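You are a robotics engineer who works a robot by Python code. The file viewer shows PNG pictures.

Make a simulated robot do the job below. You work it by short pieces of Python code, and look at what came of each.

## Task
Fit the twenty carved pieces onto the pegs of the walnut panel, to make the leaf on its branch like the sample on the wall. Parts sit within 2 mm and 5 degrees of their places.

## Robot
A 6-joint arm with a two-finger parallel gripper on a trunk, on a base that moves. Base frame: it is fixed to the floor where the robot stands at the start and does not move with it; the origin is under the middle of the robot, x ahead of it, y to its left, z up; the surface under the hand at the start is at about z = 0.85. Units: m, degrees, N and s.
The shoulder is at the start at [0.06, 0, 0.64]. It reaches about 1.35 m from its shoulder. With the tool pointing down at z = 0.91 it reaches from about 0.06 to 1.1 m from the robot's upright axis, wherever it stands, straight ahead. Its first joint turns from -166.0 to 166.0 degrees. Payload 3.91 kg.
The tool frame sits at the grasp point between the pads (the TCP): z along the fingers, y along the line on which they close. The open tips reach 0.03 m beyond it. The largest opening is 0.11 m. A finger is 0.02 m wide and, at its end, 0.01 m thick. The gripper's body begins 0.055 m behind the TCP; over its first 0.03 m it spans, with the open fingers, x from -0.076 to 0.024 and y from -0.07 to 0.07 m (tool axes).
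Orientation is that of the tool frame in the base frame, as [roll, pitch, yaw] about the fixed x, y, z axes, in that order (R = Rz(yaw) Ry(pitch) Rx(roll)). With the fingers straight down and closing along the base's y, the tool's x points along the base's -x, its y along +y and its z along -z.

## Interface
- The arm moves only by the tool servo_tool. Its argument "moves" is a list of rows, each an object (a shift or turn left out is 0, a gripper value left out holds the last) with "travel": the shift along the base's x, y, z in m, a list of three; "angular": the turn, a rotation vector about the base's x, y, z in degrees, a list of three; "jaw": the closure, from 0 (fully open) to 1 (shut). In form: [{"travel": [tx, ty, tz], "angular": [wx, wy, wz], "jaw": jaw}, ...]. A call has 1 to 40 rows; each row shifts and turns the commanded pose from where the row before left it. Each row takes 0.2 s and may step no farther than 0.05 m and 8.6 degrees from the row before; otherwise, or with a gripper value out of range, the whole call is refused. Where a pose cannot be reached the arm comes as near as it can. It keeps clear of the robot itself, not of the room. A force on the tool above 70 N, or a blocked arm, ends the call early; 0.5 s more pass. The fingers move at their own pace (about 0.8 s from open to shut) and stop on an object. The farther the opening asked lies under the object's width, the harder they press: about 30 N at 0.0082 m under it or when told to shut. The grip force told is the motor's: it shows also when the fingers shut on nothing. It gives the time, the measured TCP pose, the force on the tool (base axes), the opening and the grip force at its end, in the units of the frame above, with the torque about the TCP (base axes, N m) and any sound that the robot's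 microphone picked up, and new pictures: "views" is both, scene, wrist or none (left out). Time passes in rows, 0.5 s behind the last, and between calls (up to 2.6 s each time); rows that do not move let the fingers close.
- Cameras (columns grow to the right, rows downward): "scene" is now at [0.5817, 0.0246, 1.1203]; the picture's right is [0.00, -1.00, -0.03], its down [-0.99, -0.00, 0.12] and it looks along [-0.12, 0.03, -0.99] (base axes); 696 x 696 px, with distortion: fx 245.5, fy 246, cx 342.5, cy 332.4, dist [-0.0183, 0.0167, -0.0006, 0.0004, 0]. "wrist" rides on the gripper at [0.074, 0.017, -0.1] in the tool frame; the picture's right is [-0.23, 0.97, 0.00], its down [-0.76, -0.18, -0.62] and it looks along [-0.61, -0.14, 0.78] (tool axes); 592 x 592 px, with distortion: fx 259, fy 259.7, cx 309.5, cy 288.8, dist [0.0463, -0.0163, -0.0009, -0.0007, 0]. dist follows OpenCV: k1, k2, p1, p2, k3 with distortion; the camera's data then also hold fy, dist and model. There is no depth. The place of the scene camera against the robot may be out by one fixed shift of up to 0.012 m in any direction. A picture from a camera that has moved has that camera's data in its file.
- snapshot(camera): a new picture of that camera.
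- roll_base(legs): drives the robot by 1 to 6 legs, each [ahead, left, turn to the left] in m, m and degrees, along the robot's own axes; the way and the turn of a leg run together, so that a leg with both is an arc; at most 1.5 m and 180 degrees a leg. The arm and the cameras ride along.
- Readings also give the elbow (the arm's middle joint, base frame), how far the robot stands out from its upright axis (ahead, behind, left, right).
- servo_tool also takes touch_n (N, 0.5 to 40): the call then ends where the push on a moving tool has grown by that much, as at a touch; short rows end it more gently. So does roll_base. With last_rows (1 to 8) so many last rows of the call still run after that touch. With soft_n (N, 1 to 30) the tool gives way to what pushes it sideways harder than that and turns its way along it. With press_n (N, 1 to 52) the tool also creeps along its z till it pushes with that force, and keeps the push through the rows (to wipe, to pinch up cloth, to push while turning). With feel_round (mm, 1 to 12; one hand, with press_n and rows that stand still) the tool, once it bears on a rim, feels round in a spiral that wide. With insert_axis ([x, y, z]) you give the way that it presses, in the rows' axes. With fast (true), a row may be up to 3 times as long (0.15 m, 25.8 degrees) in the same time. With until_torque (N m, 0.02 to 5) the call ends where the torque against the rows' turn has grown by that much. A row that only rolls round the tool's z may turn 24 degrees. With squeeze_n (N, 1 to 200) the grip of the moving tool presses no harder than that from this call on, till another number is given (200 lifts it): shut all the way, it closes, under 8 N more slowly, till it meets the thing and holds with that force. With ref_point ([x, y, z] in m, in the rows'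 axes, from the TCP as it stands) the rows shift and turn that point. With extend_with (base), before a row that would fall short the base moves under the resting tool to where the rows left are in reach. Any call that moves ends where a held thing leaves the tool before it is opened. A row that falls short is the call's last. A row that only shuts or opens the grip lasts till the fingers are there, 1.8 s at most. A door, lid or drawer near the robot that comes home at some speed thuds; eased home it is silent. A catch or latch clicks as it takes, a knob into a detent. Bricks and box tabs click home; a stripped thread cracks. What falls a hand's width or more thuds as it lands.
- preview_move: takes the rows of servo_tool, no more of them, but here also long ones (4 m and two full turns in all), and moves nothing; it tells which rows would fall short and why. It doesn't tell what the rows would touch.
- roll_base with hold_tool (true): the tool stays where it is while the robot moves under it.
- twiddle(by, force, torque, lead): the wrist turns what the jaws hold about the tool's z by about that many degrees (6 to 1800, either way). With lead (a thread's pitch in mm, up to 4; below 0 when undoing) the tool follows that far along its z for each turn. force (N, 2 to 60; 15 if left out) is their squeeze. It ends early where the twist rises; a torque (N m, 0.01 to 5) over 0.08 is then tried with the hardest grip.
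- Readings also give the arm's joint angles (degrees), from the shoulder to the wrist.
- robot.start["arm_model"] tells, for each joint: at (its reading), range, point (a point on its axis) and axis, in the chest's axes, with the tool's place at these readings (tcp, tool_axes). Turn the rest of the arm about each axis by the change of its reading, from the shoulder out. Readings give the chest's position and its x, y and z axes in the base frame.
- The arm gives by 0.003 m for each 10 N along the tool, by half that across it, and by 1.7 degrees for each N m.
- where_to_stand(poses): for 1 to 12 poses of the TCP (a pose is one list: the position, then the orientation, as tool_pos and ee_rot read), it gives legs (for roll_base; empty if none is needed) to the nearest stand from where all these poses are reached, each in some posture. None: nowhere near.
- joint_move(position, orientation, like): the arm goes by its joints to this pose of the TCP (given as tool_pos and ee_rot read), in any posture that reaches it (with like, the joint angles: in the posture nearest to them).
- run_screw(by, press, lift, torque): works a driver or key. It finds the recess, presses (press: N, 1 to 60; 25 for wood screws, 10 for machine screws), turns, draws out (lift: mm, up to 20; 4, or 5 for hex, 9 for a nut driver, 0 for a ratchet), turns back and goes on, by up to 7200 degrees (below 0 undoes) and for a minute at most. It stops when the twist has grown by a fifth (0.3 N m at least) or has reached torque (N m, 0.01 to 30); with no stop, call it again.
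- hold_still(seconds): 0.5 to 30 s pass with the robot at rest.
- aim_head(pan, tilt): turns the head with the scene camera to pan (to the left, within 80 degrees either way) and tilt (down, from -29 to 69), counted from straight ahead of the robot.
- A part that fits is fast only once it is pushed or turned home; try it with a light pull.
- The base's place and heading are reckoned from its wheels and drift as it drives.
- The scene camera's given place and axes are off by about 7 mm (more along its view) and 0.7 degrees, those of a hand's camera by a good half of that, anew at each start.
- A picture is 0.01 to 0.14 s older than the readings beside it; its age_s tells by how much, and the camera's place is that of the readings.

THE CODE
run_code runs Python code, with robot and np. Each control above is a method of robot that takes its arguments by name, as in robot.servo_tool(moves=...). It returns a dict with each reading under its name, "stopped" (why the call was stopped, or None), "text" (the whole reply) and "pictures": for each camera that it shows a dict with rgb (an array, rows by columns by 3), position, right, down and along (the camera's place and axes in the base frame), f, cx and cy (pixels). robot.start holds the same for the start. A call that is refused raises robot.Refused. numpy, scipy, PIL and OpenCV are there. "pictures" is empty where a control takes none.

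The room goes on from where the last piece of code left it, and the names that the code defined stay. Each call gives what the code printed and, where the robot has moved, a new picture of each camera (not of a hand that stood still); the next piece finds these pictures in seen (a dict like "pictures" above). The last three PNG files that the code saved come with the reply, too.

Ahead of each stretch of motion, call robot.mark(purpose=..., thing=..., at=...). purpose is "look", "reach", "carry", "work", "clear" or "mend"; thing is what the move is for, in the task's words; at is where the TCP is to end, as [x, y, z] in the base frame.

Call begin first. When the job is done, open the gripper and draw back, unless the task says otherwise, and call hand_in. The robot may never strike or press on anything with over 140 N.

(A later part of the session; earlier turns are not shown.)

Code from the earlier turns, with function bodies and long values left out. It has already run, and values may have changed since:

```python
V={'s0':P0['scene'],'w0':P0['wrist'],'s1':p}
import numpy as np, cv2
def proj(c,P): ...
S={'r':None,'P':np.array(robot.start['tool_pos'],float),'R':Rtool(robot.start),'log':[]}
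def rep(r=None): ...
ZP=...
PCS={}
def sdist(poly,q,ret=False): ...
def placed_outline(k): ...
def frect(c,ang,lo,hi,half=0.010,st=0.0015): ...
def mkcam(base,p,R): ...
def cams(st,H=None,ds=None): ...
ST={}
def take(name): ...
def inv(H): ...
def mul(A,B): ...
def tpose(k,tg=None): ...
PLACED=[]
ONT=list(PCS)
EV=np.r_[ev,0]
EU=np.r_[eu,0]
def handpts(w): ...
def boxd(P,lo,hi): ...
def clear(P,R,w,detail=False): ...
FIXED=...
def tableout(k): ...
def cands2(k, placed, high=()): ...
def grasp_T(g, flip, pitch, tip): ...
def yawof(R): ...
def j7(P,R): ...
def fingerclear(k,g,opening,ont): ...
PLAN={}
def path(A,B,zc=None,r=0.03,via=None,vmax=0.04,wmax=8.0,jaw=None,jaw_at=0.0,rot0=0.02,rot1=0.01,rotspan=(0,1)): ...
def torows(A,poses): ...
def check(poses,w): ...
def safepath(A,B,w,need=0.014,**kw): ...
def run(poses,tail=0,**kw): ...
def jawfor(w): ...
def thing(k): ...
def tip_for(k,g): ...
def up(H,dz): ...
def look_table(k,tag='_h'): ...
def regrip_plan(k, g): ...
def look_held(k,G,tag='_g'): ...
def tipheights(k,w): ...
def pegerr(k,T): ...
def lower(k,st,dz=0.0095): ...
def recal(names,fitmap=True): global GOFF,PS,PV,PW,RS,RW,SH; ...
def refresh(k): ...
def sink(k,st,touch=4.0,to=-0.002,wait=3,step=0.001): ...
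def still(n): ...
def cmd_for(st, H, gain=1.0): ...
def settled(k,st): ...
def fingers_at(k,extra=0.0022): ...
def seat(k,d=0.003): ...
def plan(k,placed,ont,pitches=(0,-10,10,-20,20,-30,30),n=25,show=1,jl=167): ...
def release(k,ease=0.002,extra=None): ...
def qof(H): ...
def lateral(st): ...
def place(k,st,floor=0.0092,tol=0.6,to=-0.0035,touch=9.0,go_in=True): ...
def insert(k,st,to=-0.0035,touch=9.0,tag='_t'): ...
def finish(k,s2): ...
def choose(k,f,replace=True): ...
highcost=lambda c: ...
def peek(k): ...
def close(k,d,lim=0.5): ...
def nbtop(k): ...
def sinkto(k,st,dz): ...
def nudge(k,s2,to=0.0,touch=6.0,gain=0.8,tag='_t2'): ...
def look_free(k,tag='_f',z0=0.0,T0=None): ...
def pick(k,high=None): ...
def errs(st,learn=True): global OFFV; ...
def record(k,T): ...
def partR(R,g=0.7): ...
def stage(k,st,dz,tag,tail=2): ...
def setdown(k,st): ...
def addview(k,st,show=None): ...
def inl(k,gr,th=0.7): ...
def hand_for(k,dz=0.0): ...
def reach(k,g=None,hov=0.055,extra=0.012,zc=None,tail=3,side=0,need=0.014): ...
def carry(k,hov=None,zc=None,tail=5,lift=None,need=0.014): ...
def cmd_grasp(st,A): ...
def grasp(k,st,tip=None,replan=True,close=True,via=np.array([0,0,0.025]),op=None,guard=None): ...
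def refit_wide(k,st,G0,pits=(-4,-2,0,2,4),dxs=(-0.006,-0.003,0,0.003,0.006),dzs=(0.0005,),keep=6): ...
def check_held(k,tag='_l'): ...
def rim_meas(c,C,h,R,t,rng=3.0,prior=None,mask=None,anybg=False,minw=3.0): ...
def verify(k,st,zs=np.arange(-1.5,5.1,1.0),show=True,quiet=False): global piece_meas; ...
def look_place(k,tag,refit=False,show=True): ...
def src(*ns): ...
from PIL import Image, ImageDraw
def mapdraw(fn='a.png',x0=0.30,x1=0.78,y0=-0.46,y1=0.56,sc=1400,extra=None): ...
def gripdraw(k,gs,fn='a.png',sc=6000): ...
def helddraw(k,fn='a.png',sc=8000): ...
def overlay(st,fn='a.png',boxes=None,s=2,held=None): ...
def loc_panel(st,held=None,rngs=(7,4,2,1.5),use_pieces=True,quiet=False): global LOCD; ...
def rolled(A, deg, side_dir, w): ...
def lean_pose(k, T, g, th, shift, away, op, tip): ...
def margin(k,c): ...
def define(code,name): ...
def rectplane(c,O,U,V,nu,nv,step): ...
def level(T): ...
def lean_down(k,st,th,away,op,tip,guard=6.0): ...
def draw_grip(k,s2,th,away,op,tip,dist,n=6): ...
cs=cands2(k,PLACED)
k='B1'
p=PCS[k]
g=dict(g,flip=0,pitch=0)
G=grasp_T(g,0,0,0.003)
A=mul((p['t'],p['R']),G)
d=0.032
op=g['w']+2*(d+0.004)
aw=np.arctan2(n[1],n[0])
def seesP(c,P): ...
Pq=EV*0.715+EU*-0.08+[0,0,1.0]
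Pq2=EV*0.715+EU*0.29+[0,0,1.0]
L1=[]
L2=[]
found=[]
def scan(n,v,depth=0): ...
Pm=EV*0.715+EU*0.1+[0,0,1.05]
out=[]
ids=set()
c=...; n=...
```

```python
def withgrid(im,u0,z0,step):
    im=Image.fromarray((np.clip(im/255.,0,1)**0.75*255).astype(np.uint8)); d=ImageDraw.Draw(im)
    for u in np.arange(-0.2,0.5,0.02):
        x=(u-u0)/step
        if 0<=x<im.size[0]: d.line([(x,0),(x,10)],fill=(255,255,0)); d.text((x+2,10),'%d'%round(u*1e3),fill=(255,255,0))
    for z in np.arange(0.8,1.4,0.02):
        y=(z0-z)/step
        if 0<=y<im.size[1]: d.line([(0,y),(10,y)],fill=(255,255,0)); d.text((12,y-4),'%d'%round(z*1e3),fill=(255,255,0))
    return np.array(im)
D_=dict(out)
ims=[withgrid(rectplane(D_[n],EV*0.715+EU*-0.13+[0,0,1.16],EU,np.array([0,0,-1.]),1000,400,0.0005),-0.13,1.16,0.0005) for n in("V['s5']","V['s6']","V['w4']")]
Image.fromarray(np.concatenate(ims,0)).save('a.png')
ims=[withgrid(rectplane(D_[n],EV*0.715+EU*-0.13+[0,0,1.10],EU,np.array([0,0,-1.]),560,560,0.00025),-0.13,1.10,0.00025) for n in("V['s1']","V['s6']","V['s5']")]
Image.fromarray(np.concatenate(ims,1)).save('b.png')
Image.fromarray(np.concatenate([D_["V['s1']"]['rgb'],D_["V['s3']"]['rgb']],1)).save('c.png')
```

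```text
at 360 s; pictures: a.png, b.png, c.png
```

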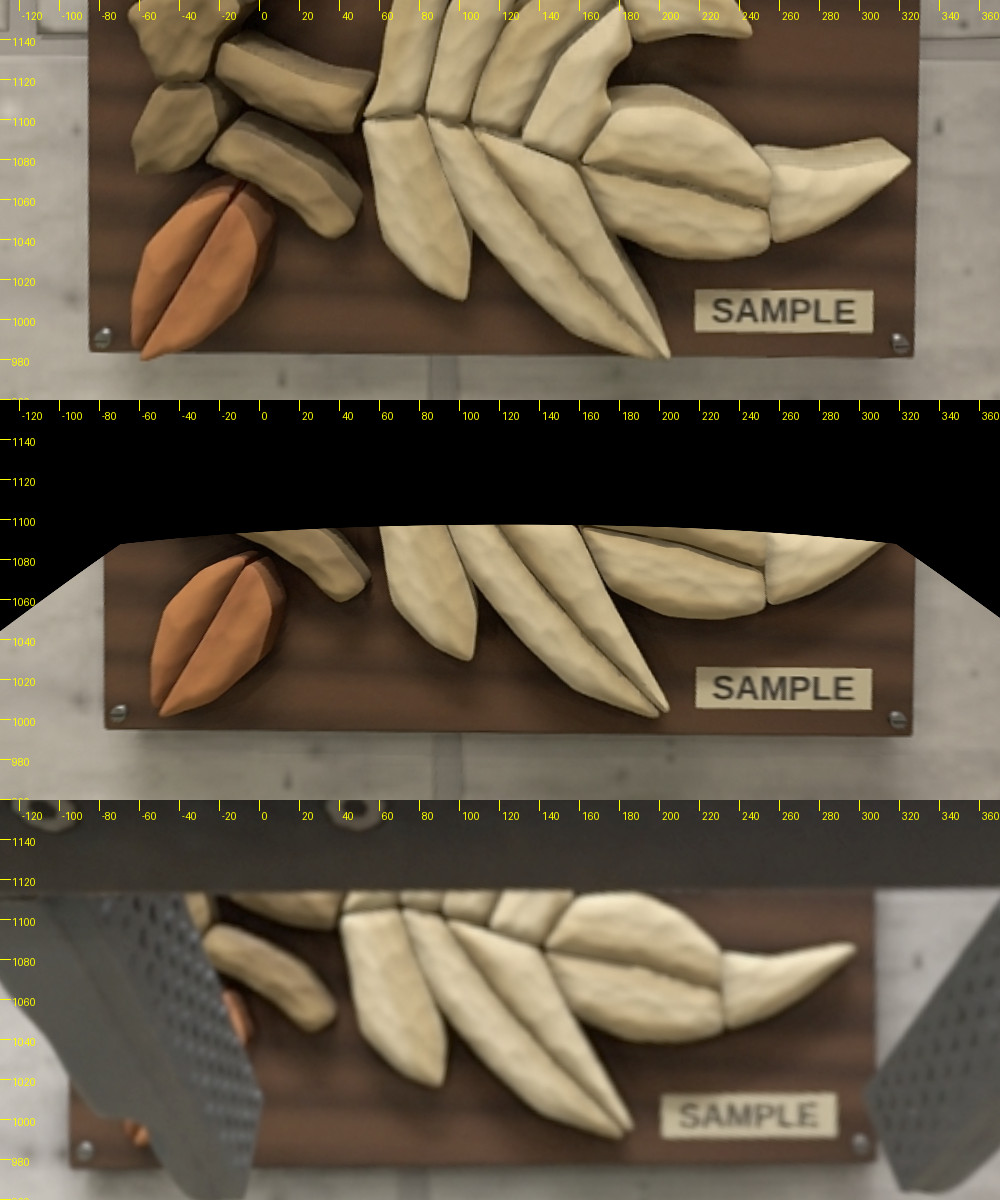

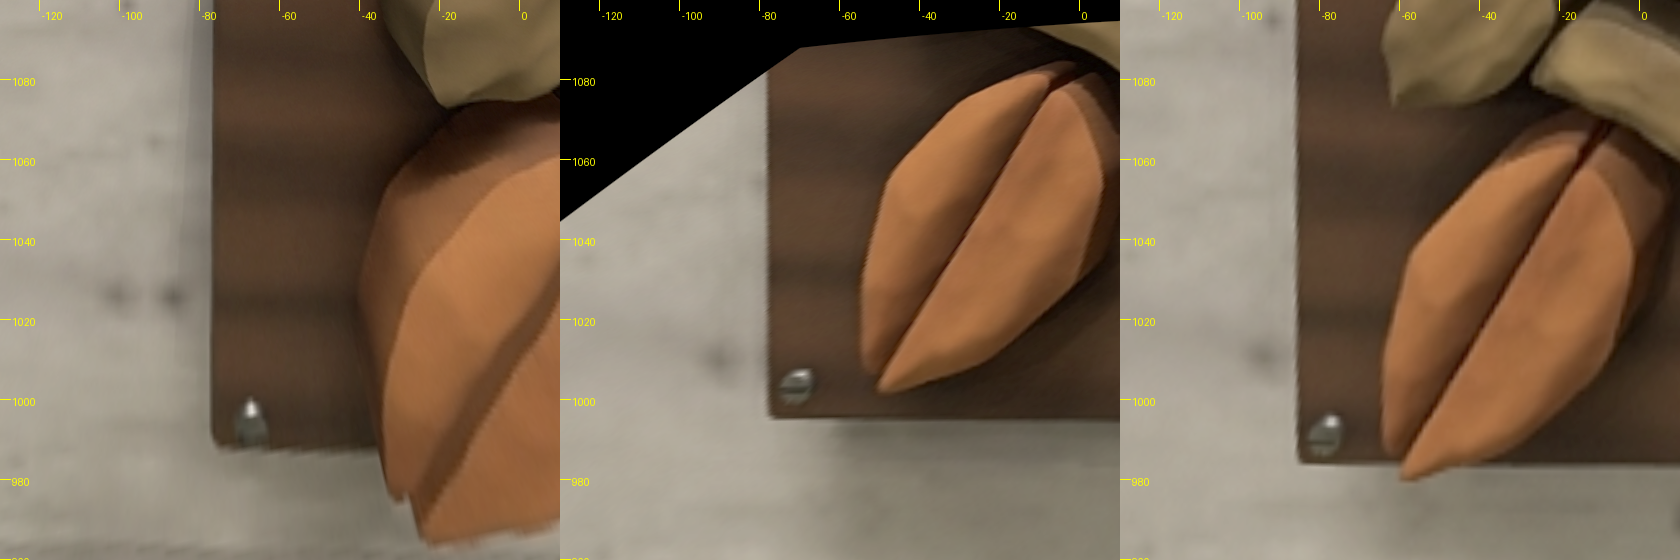

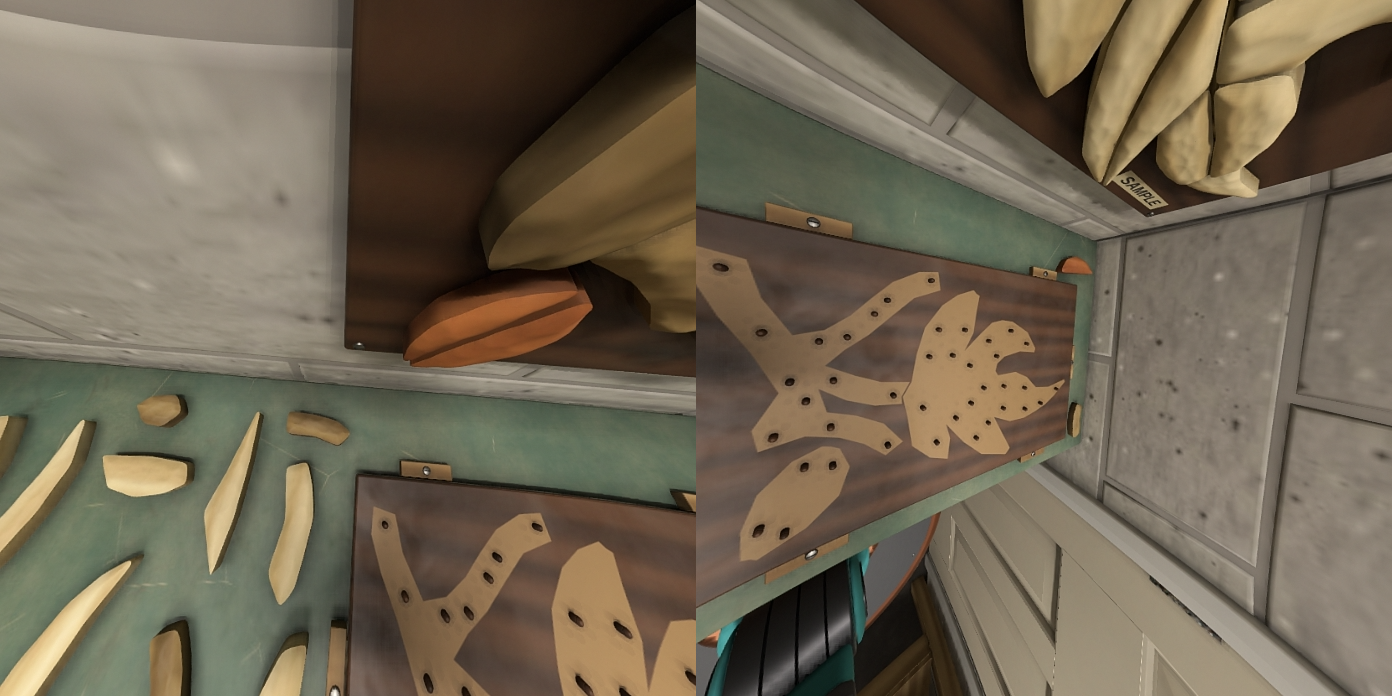

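```python
print(V.keys()); print({a:(type(b).__name__) for a,b in V['w4'].items()}); print({a:(type(b).__name__) for a,b in ST['sv7'].items()}); print(ST['sv7']['s'].keys())
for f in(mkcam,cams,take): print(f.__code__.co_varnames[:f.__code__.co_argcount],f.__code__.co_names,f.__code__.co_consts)
print([(n,V[n].get('head')) for n in V if n[0]=='s'])
```

```text
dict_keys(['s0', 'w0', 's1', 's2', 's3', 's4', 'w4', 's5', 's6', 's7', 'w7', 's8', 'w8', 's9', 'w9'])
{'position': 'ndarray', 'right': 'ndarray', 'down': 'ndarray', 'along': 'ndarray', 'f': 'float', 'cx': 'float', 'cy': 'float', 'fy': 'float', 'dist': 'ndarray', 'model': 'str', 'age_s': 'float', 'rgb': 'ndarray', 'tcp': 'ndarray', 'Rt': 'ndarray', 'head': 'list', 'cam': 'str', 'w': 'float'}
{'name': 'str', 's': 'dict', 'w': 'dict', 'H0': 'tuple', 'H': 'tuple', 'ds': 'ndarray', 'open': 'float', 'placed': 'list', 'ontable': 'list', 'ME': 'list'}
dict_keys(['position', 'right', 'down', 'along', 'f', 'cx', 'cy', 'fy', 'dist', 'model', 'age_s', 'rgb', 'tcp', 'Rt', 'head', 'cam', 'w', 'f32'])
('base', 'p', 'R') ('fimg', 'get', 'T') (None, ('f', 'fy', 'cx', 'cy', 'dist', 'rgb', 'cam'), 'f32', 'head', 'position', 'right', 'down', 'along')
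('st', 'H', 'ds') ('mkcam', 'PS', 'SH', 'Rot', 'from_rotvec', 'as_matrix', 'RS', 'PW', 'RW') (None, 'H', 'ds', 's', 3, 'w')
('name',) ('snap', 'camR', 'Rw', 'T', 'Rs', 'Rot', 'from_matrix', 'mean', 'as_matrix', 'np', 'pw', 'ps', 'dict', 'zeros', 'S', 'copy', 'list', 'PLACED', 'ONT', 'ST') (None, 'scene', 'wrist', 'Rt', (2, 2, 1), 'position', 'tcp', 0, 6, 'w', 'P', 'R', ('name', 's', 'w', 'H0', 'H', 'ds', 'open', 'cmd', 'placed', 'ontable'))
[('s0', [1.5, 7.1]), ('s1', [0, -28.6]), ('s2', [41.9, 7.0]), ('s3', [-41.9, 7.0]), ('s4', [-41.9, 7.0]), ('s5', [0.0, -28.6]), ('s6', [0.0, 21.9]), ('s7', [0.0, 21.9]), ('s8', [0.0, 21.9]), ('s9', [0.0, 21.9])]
at 360 s; pictures: none, as the robot has not moved
```

```python
def calw(v):
    Rw=np.c_[v['right'],v['down'],v['along']]; s0=ST['sv7']; w0=s0['w']; c0=cams(dict(s0,H=s0['H0'],ds=np.zeros(6)))[0 if v['cam']=='scene' else 1]; r0=s0['s' if v['cam']=='scene' else 'w']
    R0=np.c_[r0['right'],r0['down'],r0['along']]; Rc=np.c_[c0['right'],c0['down'],c0['along']]; dR=R0.T@Rc; dp=R0.T@(c0['position']-r0['position'])
    c=dict(v); R=Rw@dR; c['position']=v['position']+Rw@dp; c['right'],c['down'],c['along']=R.T; return c
CW={n:calw(V[n]) for n in('w4','s6','w0','w7','w8','s5','s1')}
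ims=[withgrid(rectplane(CW[n],EV*0.715+EU*-0.13+[0,0,1.10],EU,np.array([0,0,-1.]),1000,290,0.0005),-0.13,1.10,0.0005) for n in('w4','s6','s5')]
Image.fromarray(np.concatenate(ims,0)).save('a.png')
for n in CW: print(n,round(CW[n]['position']@EV,4),round(CW[n]['position']@EU,4),round(CW[n]['position'][2],4))
F=FIXED[0]; print([(np.round([(f@EV[:2]).min(),(f@EV[:2]).max(),(f@EU[:2]).min(),(f@EU[:2]).max()],4)).tolist() for f in FIXED])
```

```text
w4 0.335 0.1087 1.0964
s6 0.4872 0.1094 1.137
w0 0.4154 -0.0731 1.2012
w7 0.3996 0.1267 1.118
w8 0.4469 0.0355 1.1101
s5 0.5316 0.1091 1.2299
s1 0.6458 -0.0883 1.1422
[[0.3715, 0.64, -0.0705, 0.328], [0.478, 0.538, -0.083, -0.07], [0.64, 0.653, -0.028, 0.024], [0.64, 0.653, 0.232, 0.286], [0.359, 0.372, -0.028, 0.024], [0.359, 0.372, 0.232, 0.286], [0.476, 0.538, 0.328, 0.341]]
at 360 s; pictures: a.png
```

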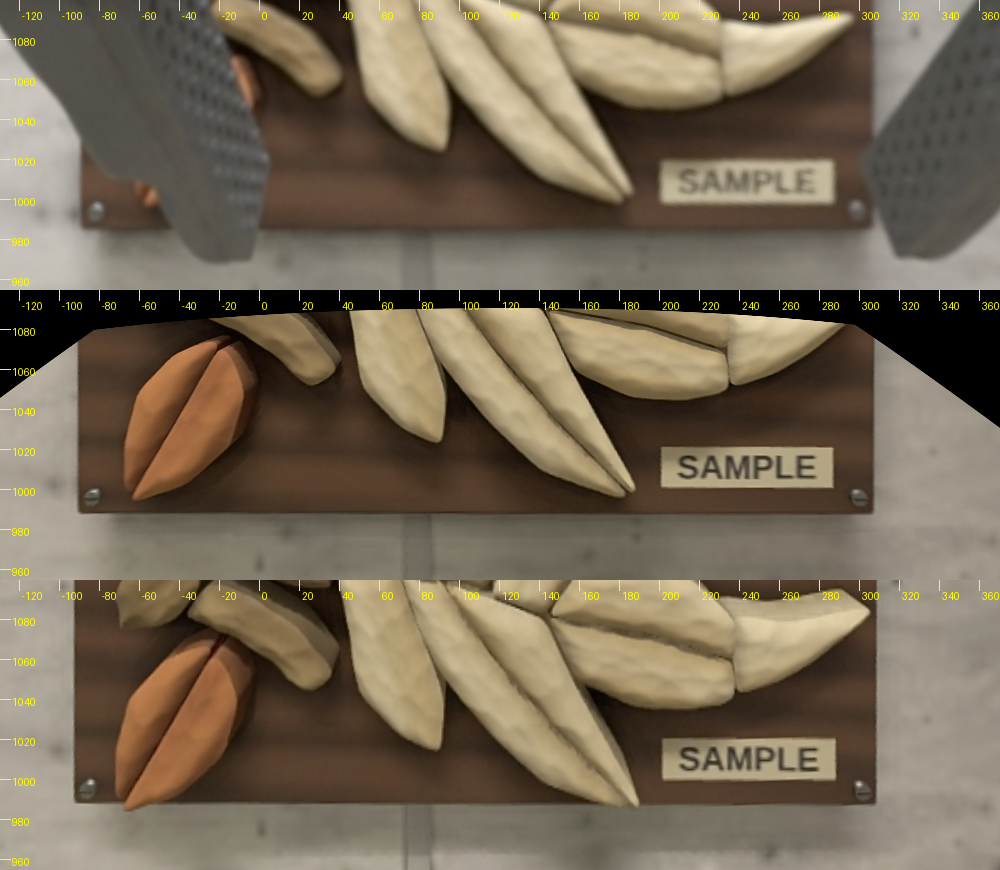

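```python
from scipy.spatial import cKDTree
pts=[]
for j in PCS:
    O=placed_outline(j); hh=float(np.max(PCS[j]['h']))+0.004
    lo,hi=O.min(0),O.max(0); gx,gy=np.meshgrid(np.arange(lo[0],hi[0],0.003),np.arange(lo[1],hi[1],0.003)); Gp=np.c_[gx.ravel(),gy.ravel()]; Gp=Gp[sdist(O,Gp)<0]
    for Q,zs in((O,np.arange(0.003,hh+0.001,0.003)),(Gp,[hh,hh-0.008])):
        for z in zs: pts.append(np.c_[np.full(len(Q),0.714-z),Q@EU[:2]-0.020,0.9875+Q@EV[:2]-0.3715])
RELIEF=cKDTree(np.concatenate(pts)); hp0=handpts(0.03); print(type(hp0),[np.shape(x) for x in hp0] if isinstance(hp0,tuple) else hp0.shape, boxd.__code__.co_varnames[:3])
_clear=clear
def clear(P,R,w,detail=False,full=False):
    hp_=handpts(w); X,r=(hp_ if isinstance(hp_,tuple) else (hp_[:,:3],hp_[:,3])); Q=X@R.T+P; q=np.c_[Q@EV,Q@EU,Q[:,2]]
    bx=lambda lo,hi:(lambda d:np.linalg.norm(np.maximum(d,0),axis=1)+np.minimum(d.max(1),0))(np.maximum(np.array(lo)-q,q-np.array(hi)))
    D={'back':0.736-q[:,0]-r,'side':0.406-q[:,1]-r,'sample':np.minimum(bx((0.714,-0.092,0.986),(0.75,0.309,1.257)),RELIEF.query(q,distance_upper_bound=0.12)[0]-0.001)-r}
    if full: return {a:(round(float(b.min()),4),X[np.argmin(b)].round(3).tolist()) for a,b in D.items()}
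    o=[(round(float(b.min()),3),a) for a,b in D.items()]
    # shelf, racks and bench from the older model (tested away from the walls' terms)
    c0=_clear(P,R,w,True)
    if c0[1] not in('sample','back','side'): o.append(c0)
    else:
        m=X[:,2]<-0.02; o.append((round(float((q[m,2]-r[m]).min()-ZP-0.02),3),'bench'))
    o=min(o); return o if detail else o[0]
for d in(20,25,30,35,40):
    op=g['w']+2*(d*1e-3+0.004); A1=(A[0]+n*d*1e-3,A[1]); print(d,round(op,4),[clear(*up(A1,z),op,True) for z in(0,0.025,0.05)],clear(*A1,op,full=True)['sample'])
print(clear(*mul(tpose(k),G),g['w'],True),clear(*up(mul(tpose(k),G),0.03),g['w'],True),_clear(S['P'],S['R'],0.03,True),clear(S['P'],S['R'],0.03,True))
```

```text
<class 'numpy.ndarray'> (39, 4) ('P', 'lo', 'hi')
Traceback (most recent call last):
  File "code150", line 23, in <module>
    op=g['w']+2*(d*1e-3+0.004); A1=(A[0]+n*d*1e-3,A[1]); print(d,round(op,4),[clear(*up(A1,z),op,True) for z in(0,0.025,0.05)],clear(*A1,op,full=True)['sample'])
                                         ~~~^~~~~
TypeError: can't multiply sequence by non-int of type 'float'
at 360 s; pictures: none, as the robot has not moved
```

```python
def boxsurf(x,y,z,st=0.006):
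    ax=[np.linspace(a,b,max(int(np.ceil(abs(b-a)/st))+1,2)) for a,b in(x,y,z)]; G_=np.stack(np.meshgrid(*ax,indexing='ij'),-1); m=np.zeros(G_.shape[:3],bool)
    m[[0,-1]]=1; m[:,[0,-1]]=1; m[:,:,[0,-1]]=1; return G_[m]
BODY=np.r_[boxsurf((-0.076,0.024),(-0.064,0.064),(-0.055,-0.085)),boxsurf((-0.035,0.035),(-0.062,0.062),(-0.085,-0.13))]
SPH=hp0[hp0[:,3]>0]; print(SPH)
def handpts2(w):
    F=[boxsurf((-.01,.01),(s*w/2,s*(w/2+0.011)),(0.03,0.005),0.01) for s in(-1,1)]+[boxsurf((-.012,.012),(s*w/2,s*(w/2+0.02)),(0.005,-0.055),0.012) for s in(-1,1)]
    X=np.concatenate([BODY]+F); return np.r_[np.c_[X,np.zeros(len(X))],SPH]
def clear(P,R,w,detail=False,full=False):
    hp_=handpts2(w); X,r=hp_[:,:3],hp_[:,3]; Q=X@R.T+P; q=np.c_[Q@EV,Q@EU,Q[:,2]]
    bx=lambda lo,hi:(lambda d:np.linalg.norm(np.maximum(d,0),axis=1)+np.minimum(d.max(1),0))(np.maximum(np.array(lo)-q,q-np.array(hi)))
    sm=bx((0.714,-0.092,0.986),(0.75,0.309,1.257)); m=(sm-r)<0.045
    if m.any(): sm[m]=np.minimum(sm[m],RELIEF.query(q[m])[0]-0.001)
    D={'back':0.736-q[:,0]-r,'side':0.406-q[:,1]-r,'sample':sm-r}
    if full: return {a:(round(float(b.min()),4),X[np.argmin(b)].round(3).tolist()) for a,b in D.items()}
    o=[(round(float(b.min()),3),a) for a,b in D.items()]; c0=_clear(P,R,w,True)
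    if c0[1] not in('sample','back','side'): o.append(c0)
    else:
        m=X[:,2]<-0.02; o.append((round(float((q[m,2]-r[m]).min()-ZP-0.02),3),'bench'))
    o=min(o); return o if detail else o[0]
k='B1'; p=PCS[k]; A=mul((p['t'],p['R']),G); nn=A[1][:,1]*np.sign(A[1][:,1]@-EV)
for d in(20,25,30,35,40):
    op=g['w']+2*(d*1e-3+0.004); A1=(A[0]+nn*d*1e-3,A[1]); print(d,round(op,4),[clear(*up(A1,z),op,True) for z in(0,0.025,0.05)],clear(*A1,op,full=True)['sample'])
print(clear(*mul(tpose(k),G),g['w'],True),clear(*up(mul(tpose(k),G),0.03),g['w'],True),_clear(S['P'],S['R'],0.03,True),clear(S['P'],S['R'],0.03,True))
```

```text
[[ 0.078  0.017 -0.105  0.024]
 [-0.085  0.    -0.13   0.04 ]
 [-0.08   0.012 -0.11   0.04 ]
 [-0.08  -0.012 -0.11   0.04 ]
 [-0.078  0.    -0.06   0.032]
 [ 0.     0.    -0.16   0.052]
 [ 0.     0.    -0.205  0.056]]
20 0.0695 [(-0.004, 'sample'), (-0.004, 'sample'), (-0.004, 'sample')] (-0.0045, [0.029, -0.062, -0.108])
25 0.0795 [(0.0, 'sample'), (0.0, 'sample'), (0.0, 'sample')] (0.0003, [0.029, -0.062, -0.108])
30 0.0895 [(0.005, 'sample'), (0.003, 'sample'), (0.003, 'sample')] (0.0053, [0.023, -0.062, -0.108])
35 0.0995 [(0.01, 'sample'), (0.008, 'sample'), (0.008, 'sample')] (0.0101, [0.023, -0.062, -0.108])
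40 0.1095 [(0.015, 'sample'), (0.013, 'sample'), (0.013, 'sample')] (0.0151, [0.023, -0.062, -0.108])
(0.016, 'sample') (0.018, 'sample') (0.025, 'sample') (0.039, 'bench')
at 360 s; pictures: none, as the robot has not moved
```

```python
dB1=0.038; op=g['w']+2*(dB1+0.0045); A1=(A[0]+nn*dB1,A[1]); g['Gfix']=mul(inv((p['t'],p['R'])),A1); PLAN[k]=g
st=reach(k,extra=op-g['w'],side=-EV*0.006,hov=0.045); errs(st); rep()
```

```text
reach B1 20 rows (0.017, 'sample') 74
seen off by [ 0.6  0.8 -0.2] [ 0.03  0.11 -0.02] [0.21, 0.19] [138, 139]
shape res 0.10 h [15.5 15.8 16.2]
B1 moved [-0.01 -0.05 -0.01] sd [0.07 0.03 0.09] res 0.08 h 15.8
inset 0.86 gap 1.61
   H-cmd [-1.9 -4.3  0.1] OFFV [-1.3 -4.3 -0.5]
t 364.2 pos [0.6427, 0.073, 0.9288] rot [179.8, 0.3, -99.4] F [-0.4, -0.2, 0.0] T [-0.04, 0.02, 0.0] w 0.106 g 0.0 stop None
at 364 s; pictures: scene, wrist, a.png
```

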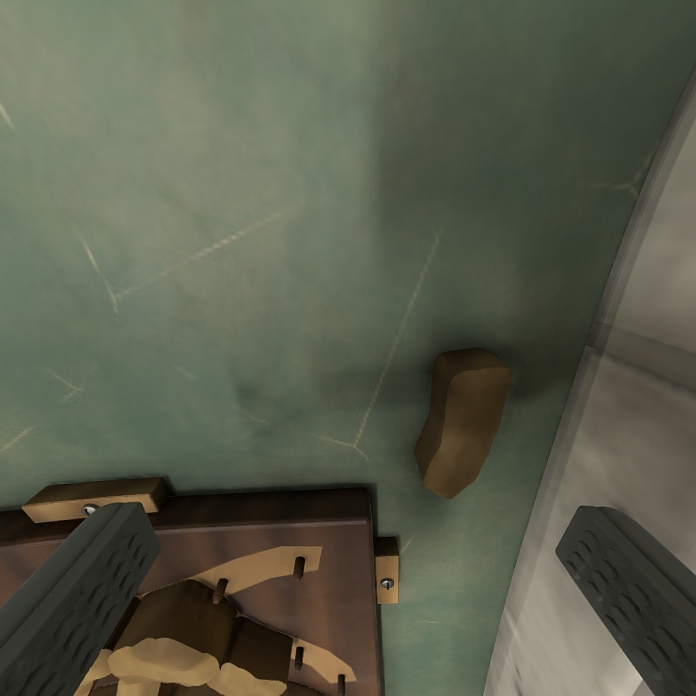

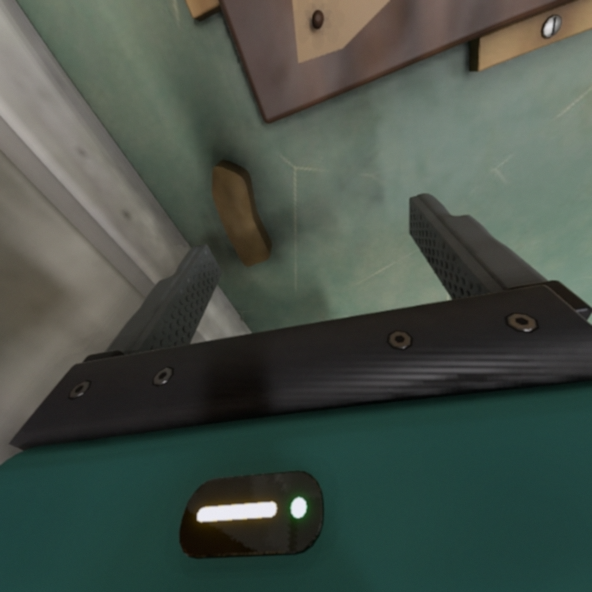

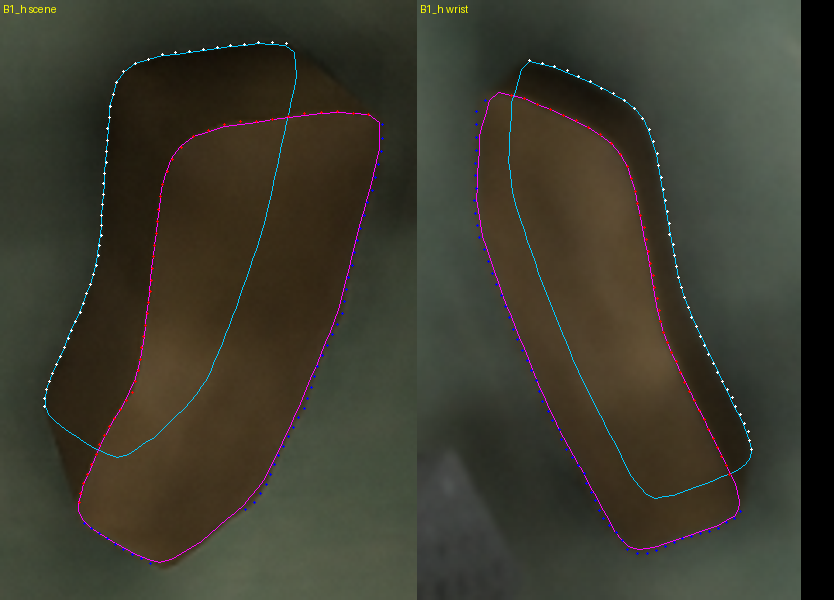

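```python
g=PLAN[k]; p=PCS[k]; G=grasp_T(g,0,0,0.004); A=mul((p['t'],p['R']),G); g['Gfix']=mul(inv((p['t'],p['R'])),(A[0]+nn*dB1,A[1]))
grasp(k,st,replan=False,close=False,tip=0.004)
s2,d=peek(k)
if d[2]>-2.5 and abs(d@nn)<3:
    run([(S['P'],S['R'],1.0)]); rep(); g.pop('Gfix'); g['G']=G; st=look_held(k,G); fingers_at(k); helddraw(k,'b.png')
```

```text
clear (0.011, 'sample')
t 365.3 pos [0.6499, 0.0721, 0.8834] rot [-179.9, -0.3, -99.0] F [0.0, 0.7, -0.6] T [0.04, -0.01, 0.02] w 0.106 g 0.0 stop None
hand off its grip pose (mm) [-0.18  0.19  0.58] [0.23, 0.26]
t 366.7 pos [0.6504, 0.0725, 0.8835] rot [-180.0, -0.3, -99.0] F [0.3, -0.6, 0.0] T [0.0, -0.02, 0.0] w 0.0209 g 29.4 stop None
B1 moved [-0.02 -0.01  0.02] sd [0.06 0.03 0.09] res 0.06 h 15.7
inset 0.86 gap 1.62
in hand: off plan [ 2.2  0.6 -0.2] [-0.17  0.42  1.83] z 0.8506 tilt [0.33 0.67] [0.28, 0.19] [35, 65] res 0.11
fingertips over the bottom (mm) [3.9 3.8 4.  3.8] h 15.7
finger room: peg 5 59.1 mm {}
contacts x [0.0092 0.0101 0.0255] [-0.0102 -0.0115  0.0257] w 0.0209 [-0.0005 -0.0008 -0.0003]
at 367 s; pictures: scene, wrist, a.png, b.png
```

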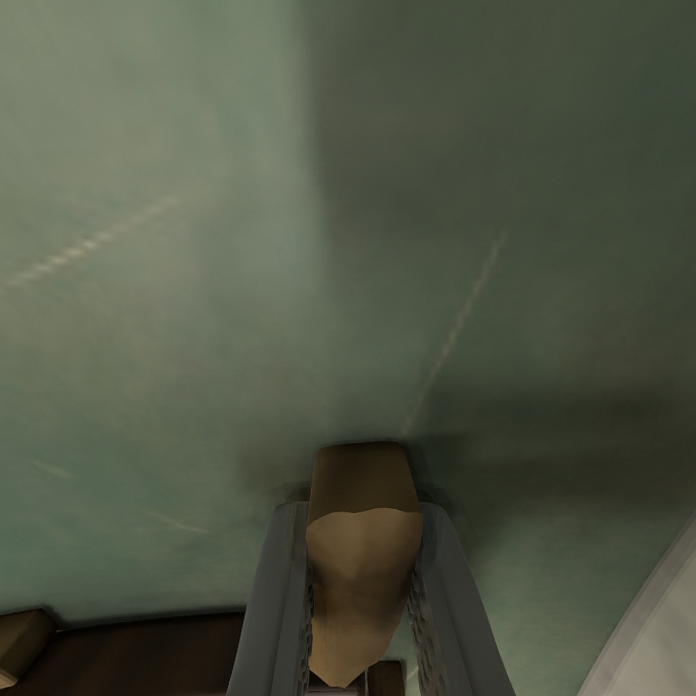

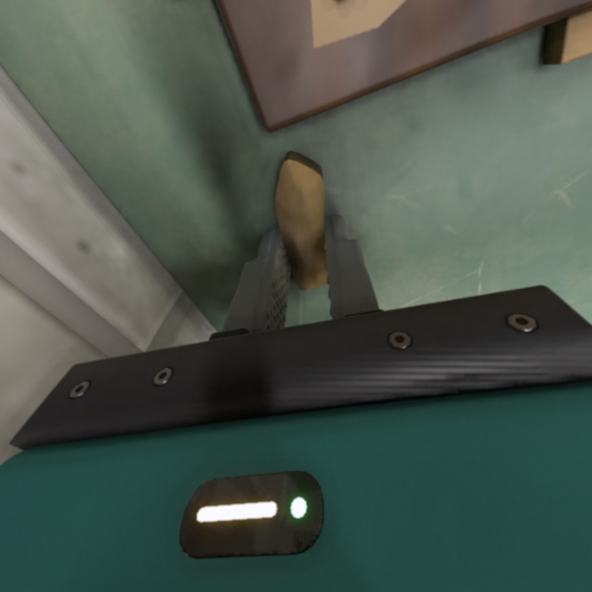

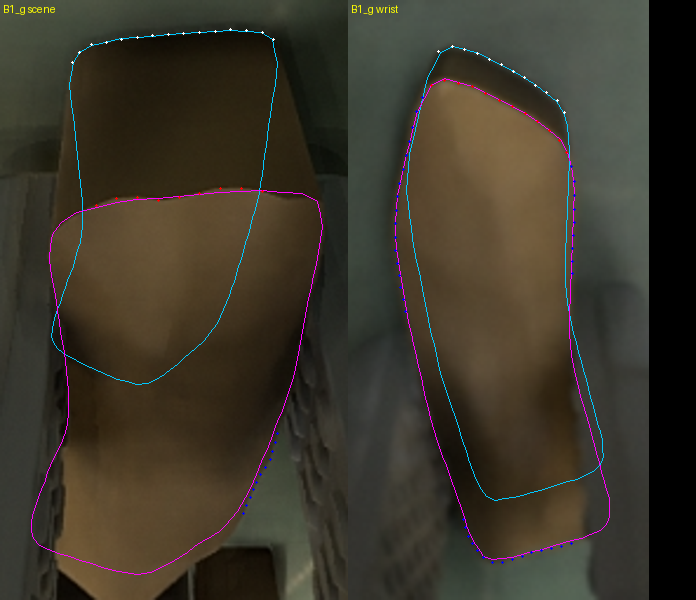

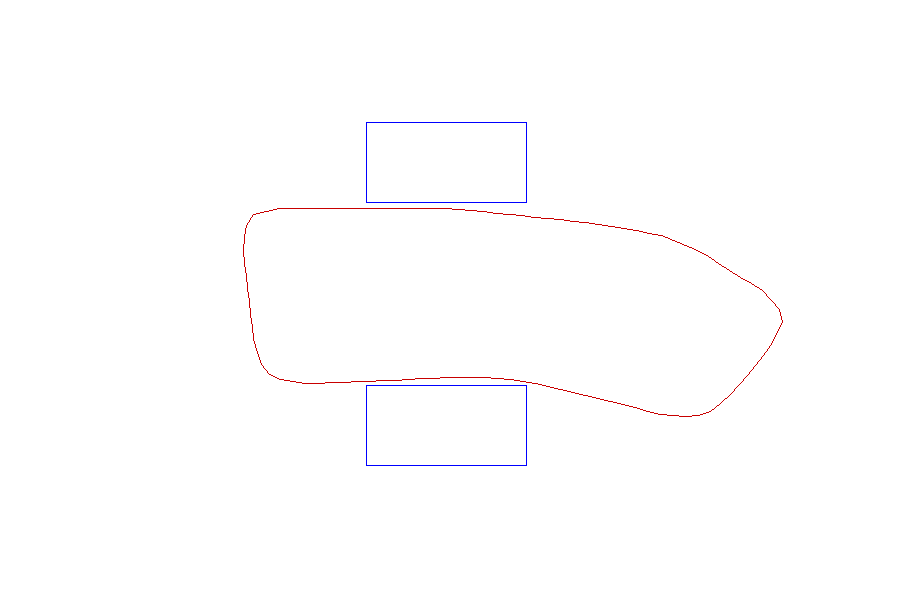

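```python
OFFV=np.array([-0.0013,-0.005,0.0])
print(clear(*hand_for(k,0.024),0.021,True),clear(*hand_for(k,0.0),0.021,True),j7(*hand_for(k)))
st=carry('B1',lift=[np.array([0,0,0.008])-EV*0.001,np.array([0,0,0.026])-EV*0.008])
```

```text
(0.02, 'sample') (0.018, 'sample') 156.99423245084017
lift ((0.013, 'sample'), 74)
carry B1 34 rows (0.019, 'sample') 158
t 375.5 pos [0.5759, -0.0102, 0.9262] rot [180.0, 0.7, 21.6] F [-0.3, 0.4, 0.1] T [-0.04, -0.03, 0.0] w 0.0209 g 29.7 stop None
loc B1_p d [ 0.   0.1 -0.  -3.5  5.2  1.8] sd [0.09 0.11 0.18] ds [ 0.11 -0.01  0.06] [(17, 0.24), (69, 0.1), (220, 0.42)]
   hand-read [-0.68 -0.43 -0.41]
 in hand moved [ 0.08 -0.02  0.07] [ 0.1 -0.1  0.1] [0.42, 0.24] | holes off pegs [[0.08, -0.57, 23.31], [0.06, -0.5, 23.65]]
   H-cmd [-1.  -5.3 -1. ] OFFV [-1.2 -5.1 -0.3]
at 376 s; pictures: scene, wrist, a.png
```

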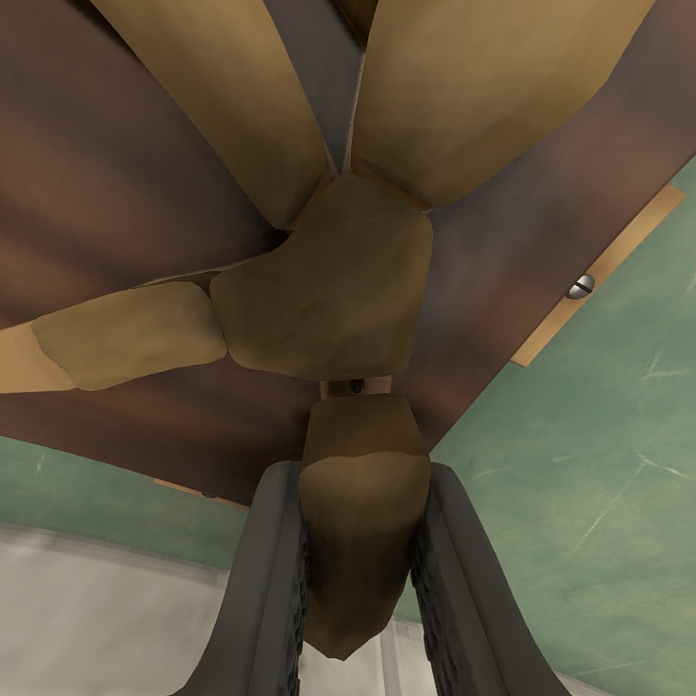

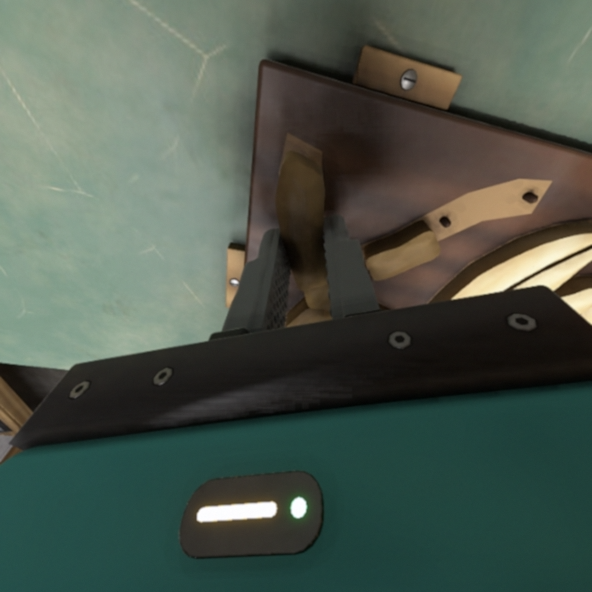

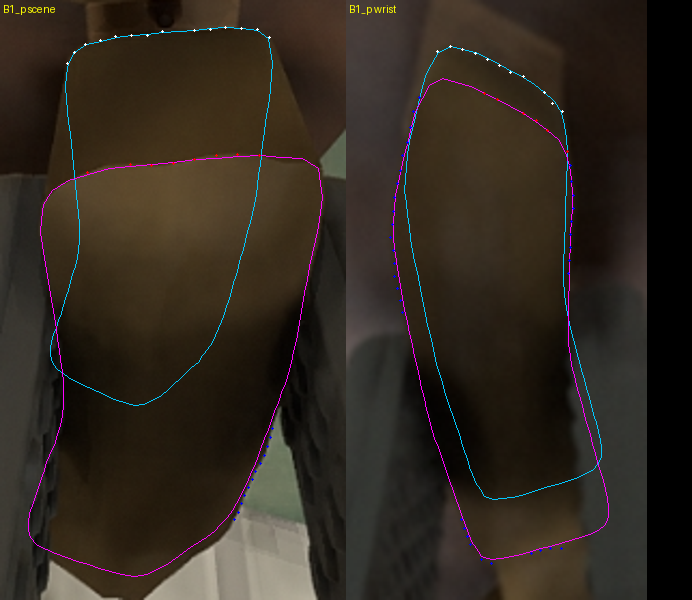

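```python
overlay(st,'a.png',[(0,100,520,480),(220,100,592,330)],s=2)
overlay(st,'b.png',[(290,350,430,430),(260,120,350,200)],s=6)
```

```text
at 376 s; pictures: a.png, b.png
```

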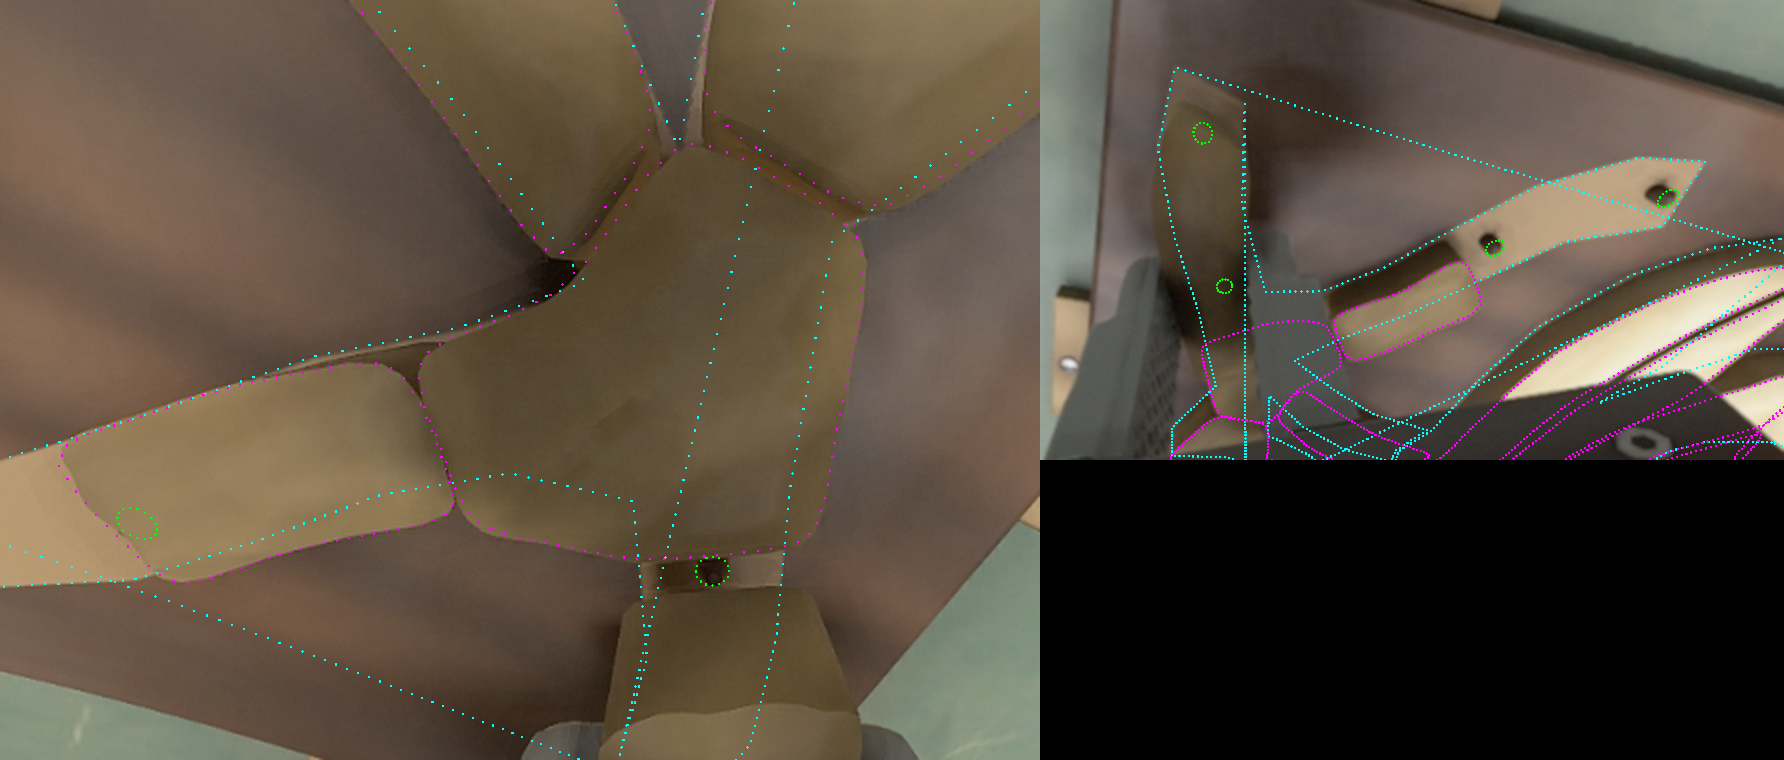

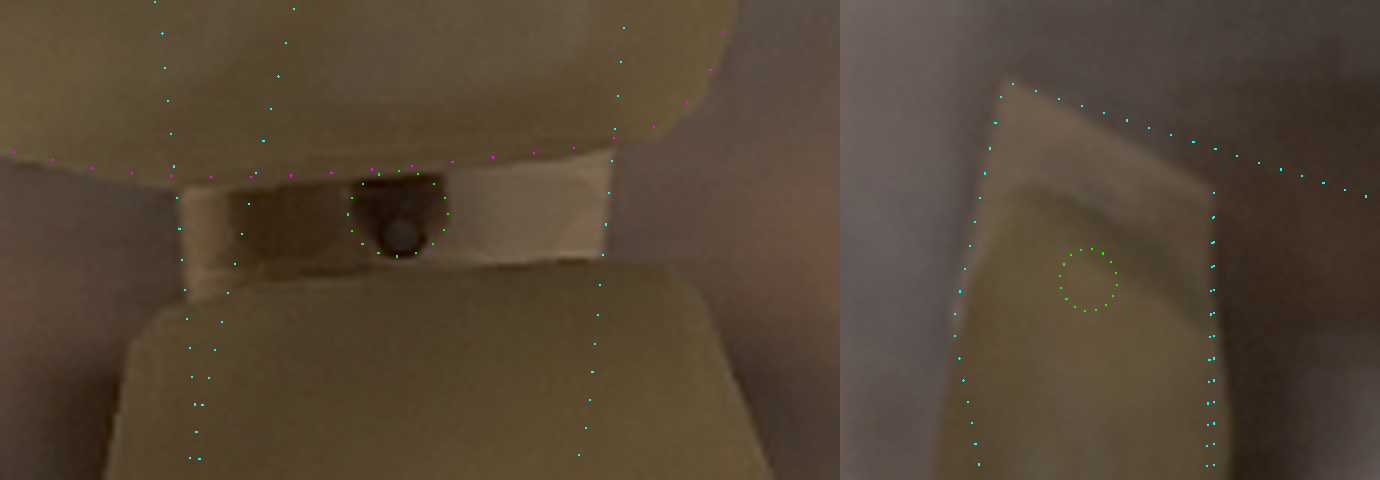

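```python
s2=setdown('B1',st)
```

```text
loc B1_r d [ 0.  -0.   0.  -0.3  0.5  2.8] sd [0.1  0.1  0.22] ds [ 0.03 -0.02 -0.  ] [(64, 0.06), (151, 0.41)]
   hand-read [-0.27 -0.86 -0.07]
61 [0.44, 0.29] shift (tool) [-0.  -0.2 -0. ] turn (tool) [ 0.7 -0.3 -0.1]
61 [0.63, 0.25] shift (tool) [ 0.2 -0.3 -0.1] turn (tool) [ 1.2  0.4 -0.1]
57 [1.06, 0.29] shift (tool) [ 0.3 -0.3 -0.1] turn (tool) [1.4 0.9 0. ]
 in hand moved [0.   0.33 0.09] [1.4 0.3 0.1] [0.72, 0.26] | holes off pegs [[0.74, 1.61, 10.07], [0.73, 1.65, 9.83]]
loc B1_r2 d [-0.  -0.  -0.  -0.8  0.9  3.2] sd [0.09 0.1  0.22] ds [ 0.06 -0.   -0.  ] [(64, 0.07), (144, 0.47)]
   hand-read [-0.61 -0.88 -0.07]
 in hand moved [-0.07  0.11 -0.03] [ 0.2  0.  -0. ] [0.53, 0.23] | holes off pegs [[0.67, 0.95, 8.6], [0.66, 0.97, 8.37]]
t 380.8 F [0.7, 0.3, 1.2] T [0.05, -0.02, -0.03] stopped in row 10: the force on the tool changed by as much  
loc B1_t d [-0.  -0.1 -0.1  0.   1.5  3.3] sd [0.11 0.1  0.21] ds [ 0.01  0.01 -0.01] [(59, 0.04), (99, 0.57)]
   hand-read [-0.19 -0.95  0.17]
 in hand moved [0.27 0.05 0.42] [-0.  -0.2  0.2] [0.28, 0.25] | holes off pegs [[-0.01, -0.41, -0.45], [-0.02, -0.39, -0.31]]
 piece itself: [[0.24, -0.28, 0.03], [0.27, -0.42, 0.04]] tilt [-0.   0.1]
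at 381 s; pictures: scene, wrist, a.png
```

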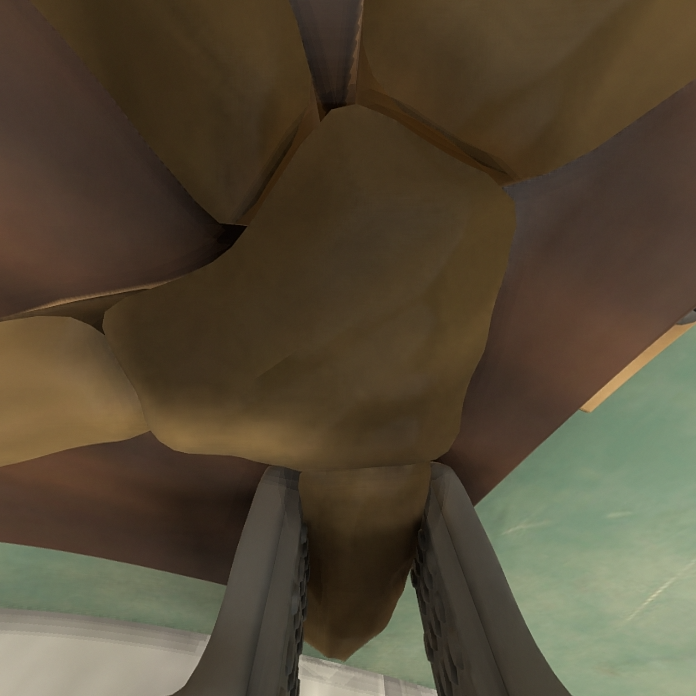

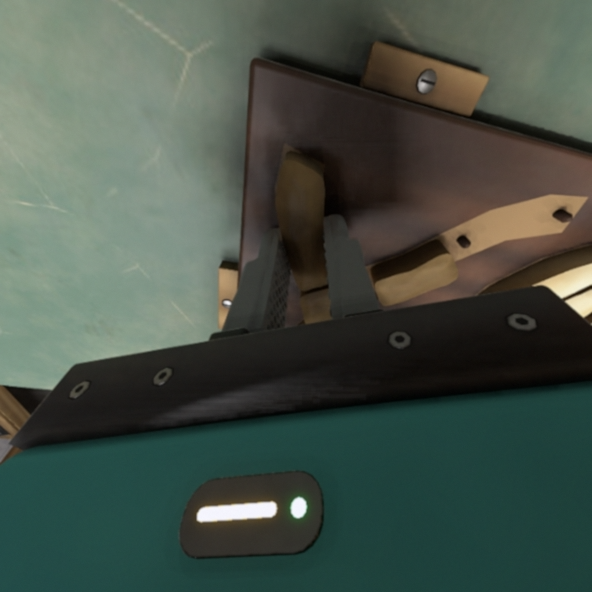

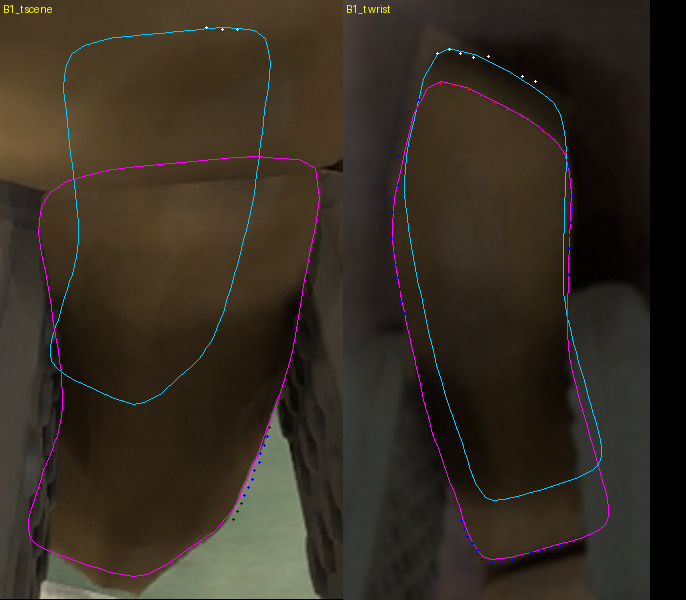

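```python
finish('B1',s2)
PLAN['R1']=plan('R1',PLACED,ONT,pitches=(0,),n=30,show=6,jl=167)
gripdraw('R1',[plan.all[0],plan.all[2],plan.all[4]]); print(j7(S['P'],S['R']),tip_for('R1',PLAN['R1']))
```

```text
finger room: peg 5 57.7 mm {}
t 381.5 pos [0.5737, -0.0105, 0.903] rot [-179.9, 0.7, 21.7] F [-0.9, -0.6, 0.1] T [-0.02, -0.01, 0.01] w 0.0288 g 0.0 stop None
R1 tot 1.0 ang 55 w 21 s 0 ov 6 span 18 wedge 0.00 peg 11.8 nb {} | pitch 0 yaw -6>-214 j7 46>-147 (0.041, 'bench') (0.041, 'bench') fc 322
R1 tot 1.0 ang 55 w 21 s -1 ov 6 span 18 wedge 0.00 peg 10.3 nb {} | pitch 0 yaw -6>-214 j7 46>-147 (0.041, 'bench') (0.041, 'bench') fc 322
R1 tot 1.0 ang 55 w 21 s 2 ov 6 span 18 wedge 0.00 peg 13.3 nb {} | pitch 0 yaw -6>-214 j7 46>-147 (0.041, 'bench') (0.041, 'bench') fc 322
R1 tot 1.0 ang 56 w 21 s 0 ov 6 span 18 wedge 0.00 peg 12.2 nb {} | pitch 0 yaw -4>-213 j7 44>-148 (0.041, 'bench') (0.041, 'bench') fc 322
R1 tot 1.0 ang 56 w 21 s 2 ov 6 span 18 wedge 0.00 peg 13.4 nb {} | pitch 0 yaw -4>-213 j7 44>-149 (0.041, 'bench') (0.041, 'bench') fc 322
R1 tot 1.0 ang 56 w 21 s -1 ov 6 span 17 wedge 0.00 peg 10.7 nb {} | pitch 0 yaw -4>-213 j7 44>-148 (0.041, 'bench') (0.041, 'bench') fc 322
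157.2411182021861 0.003
at 382 s; pictures: scene, wrist, a.png
```

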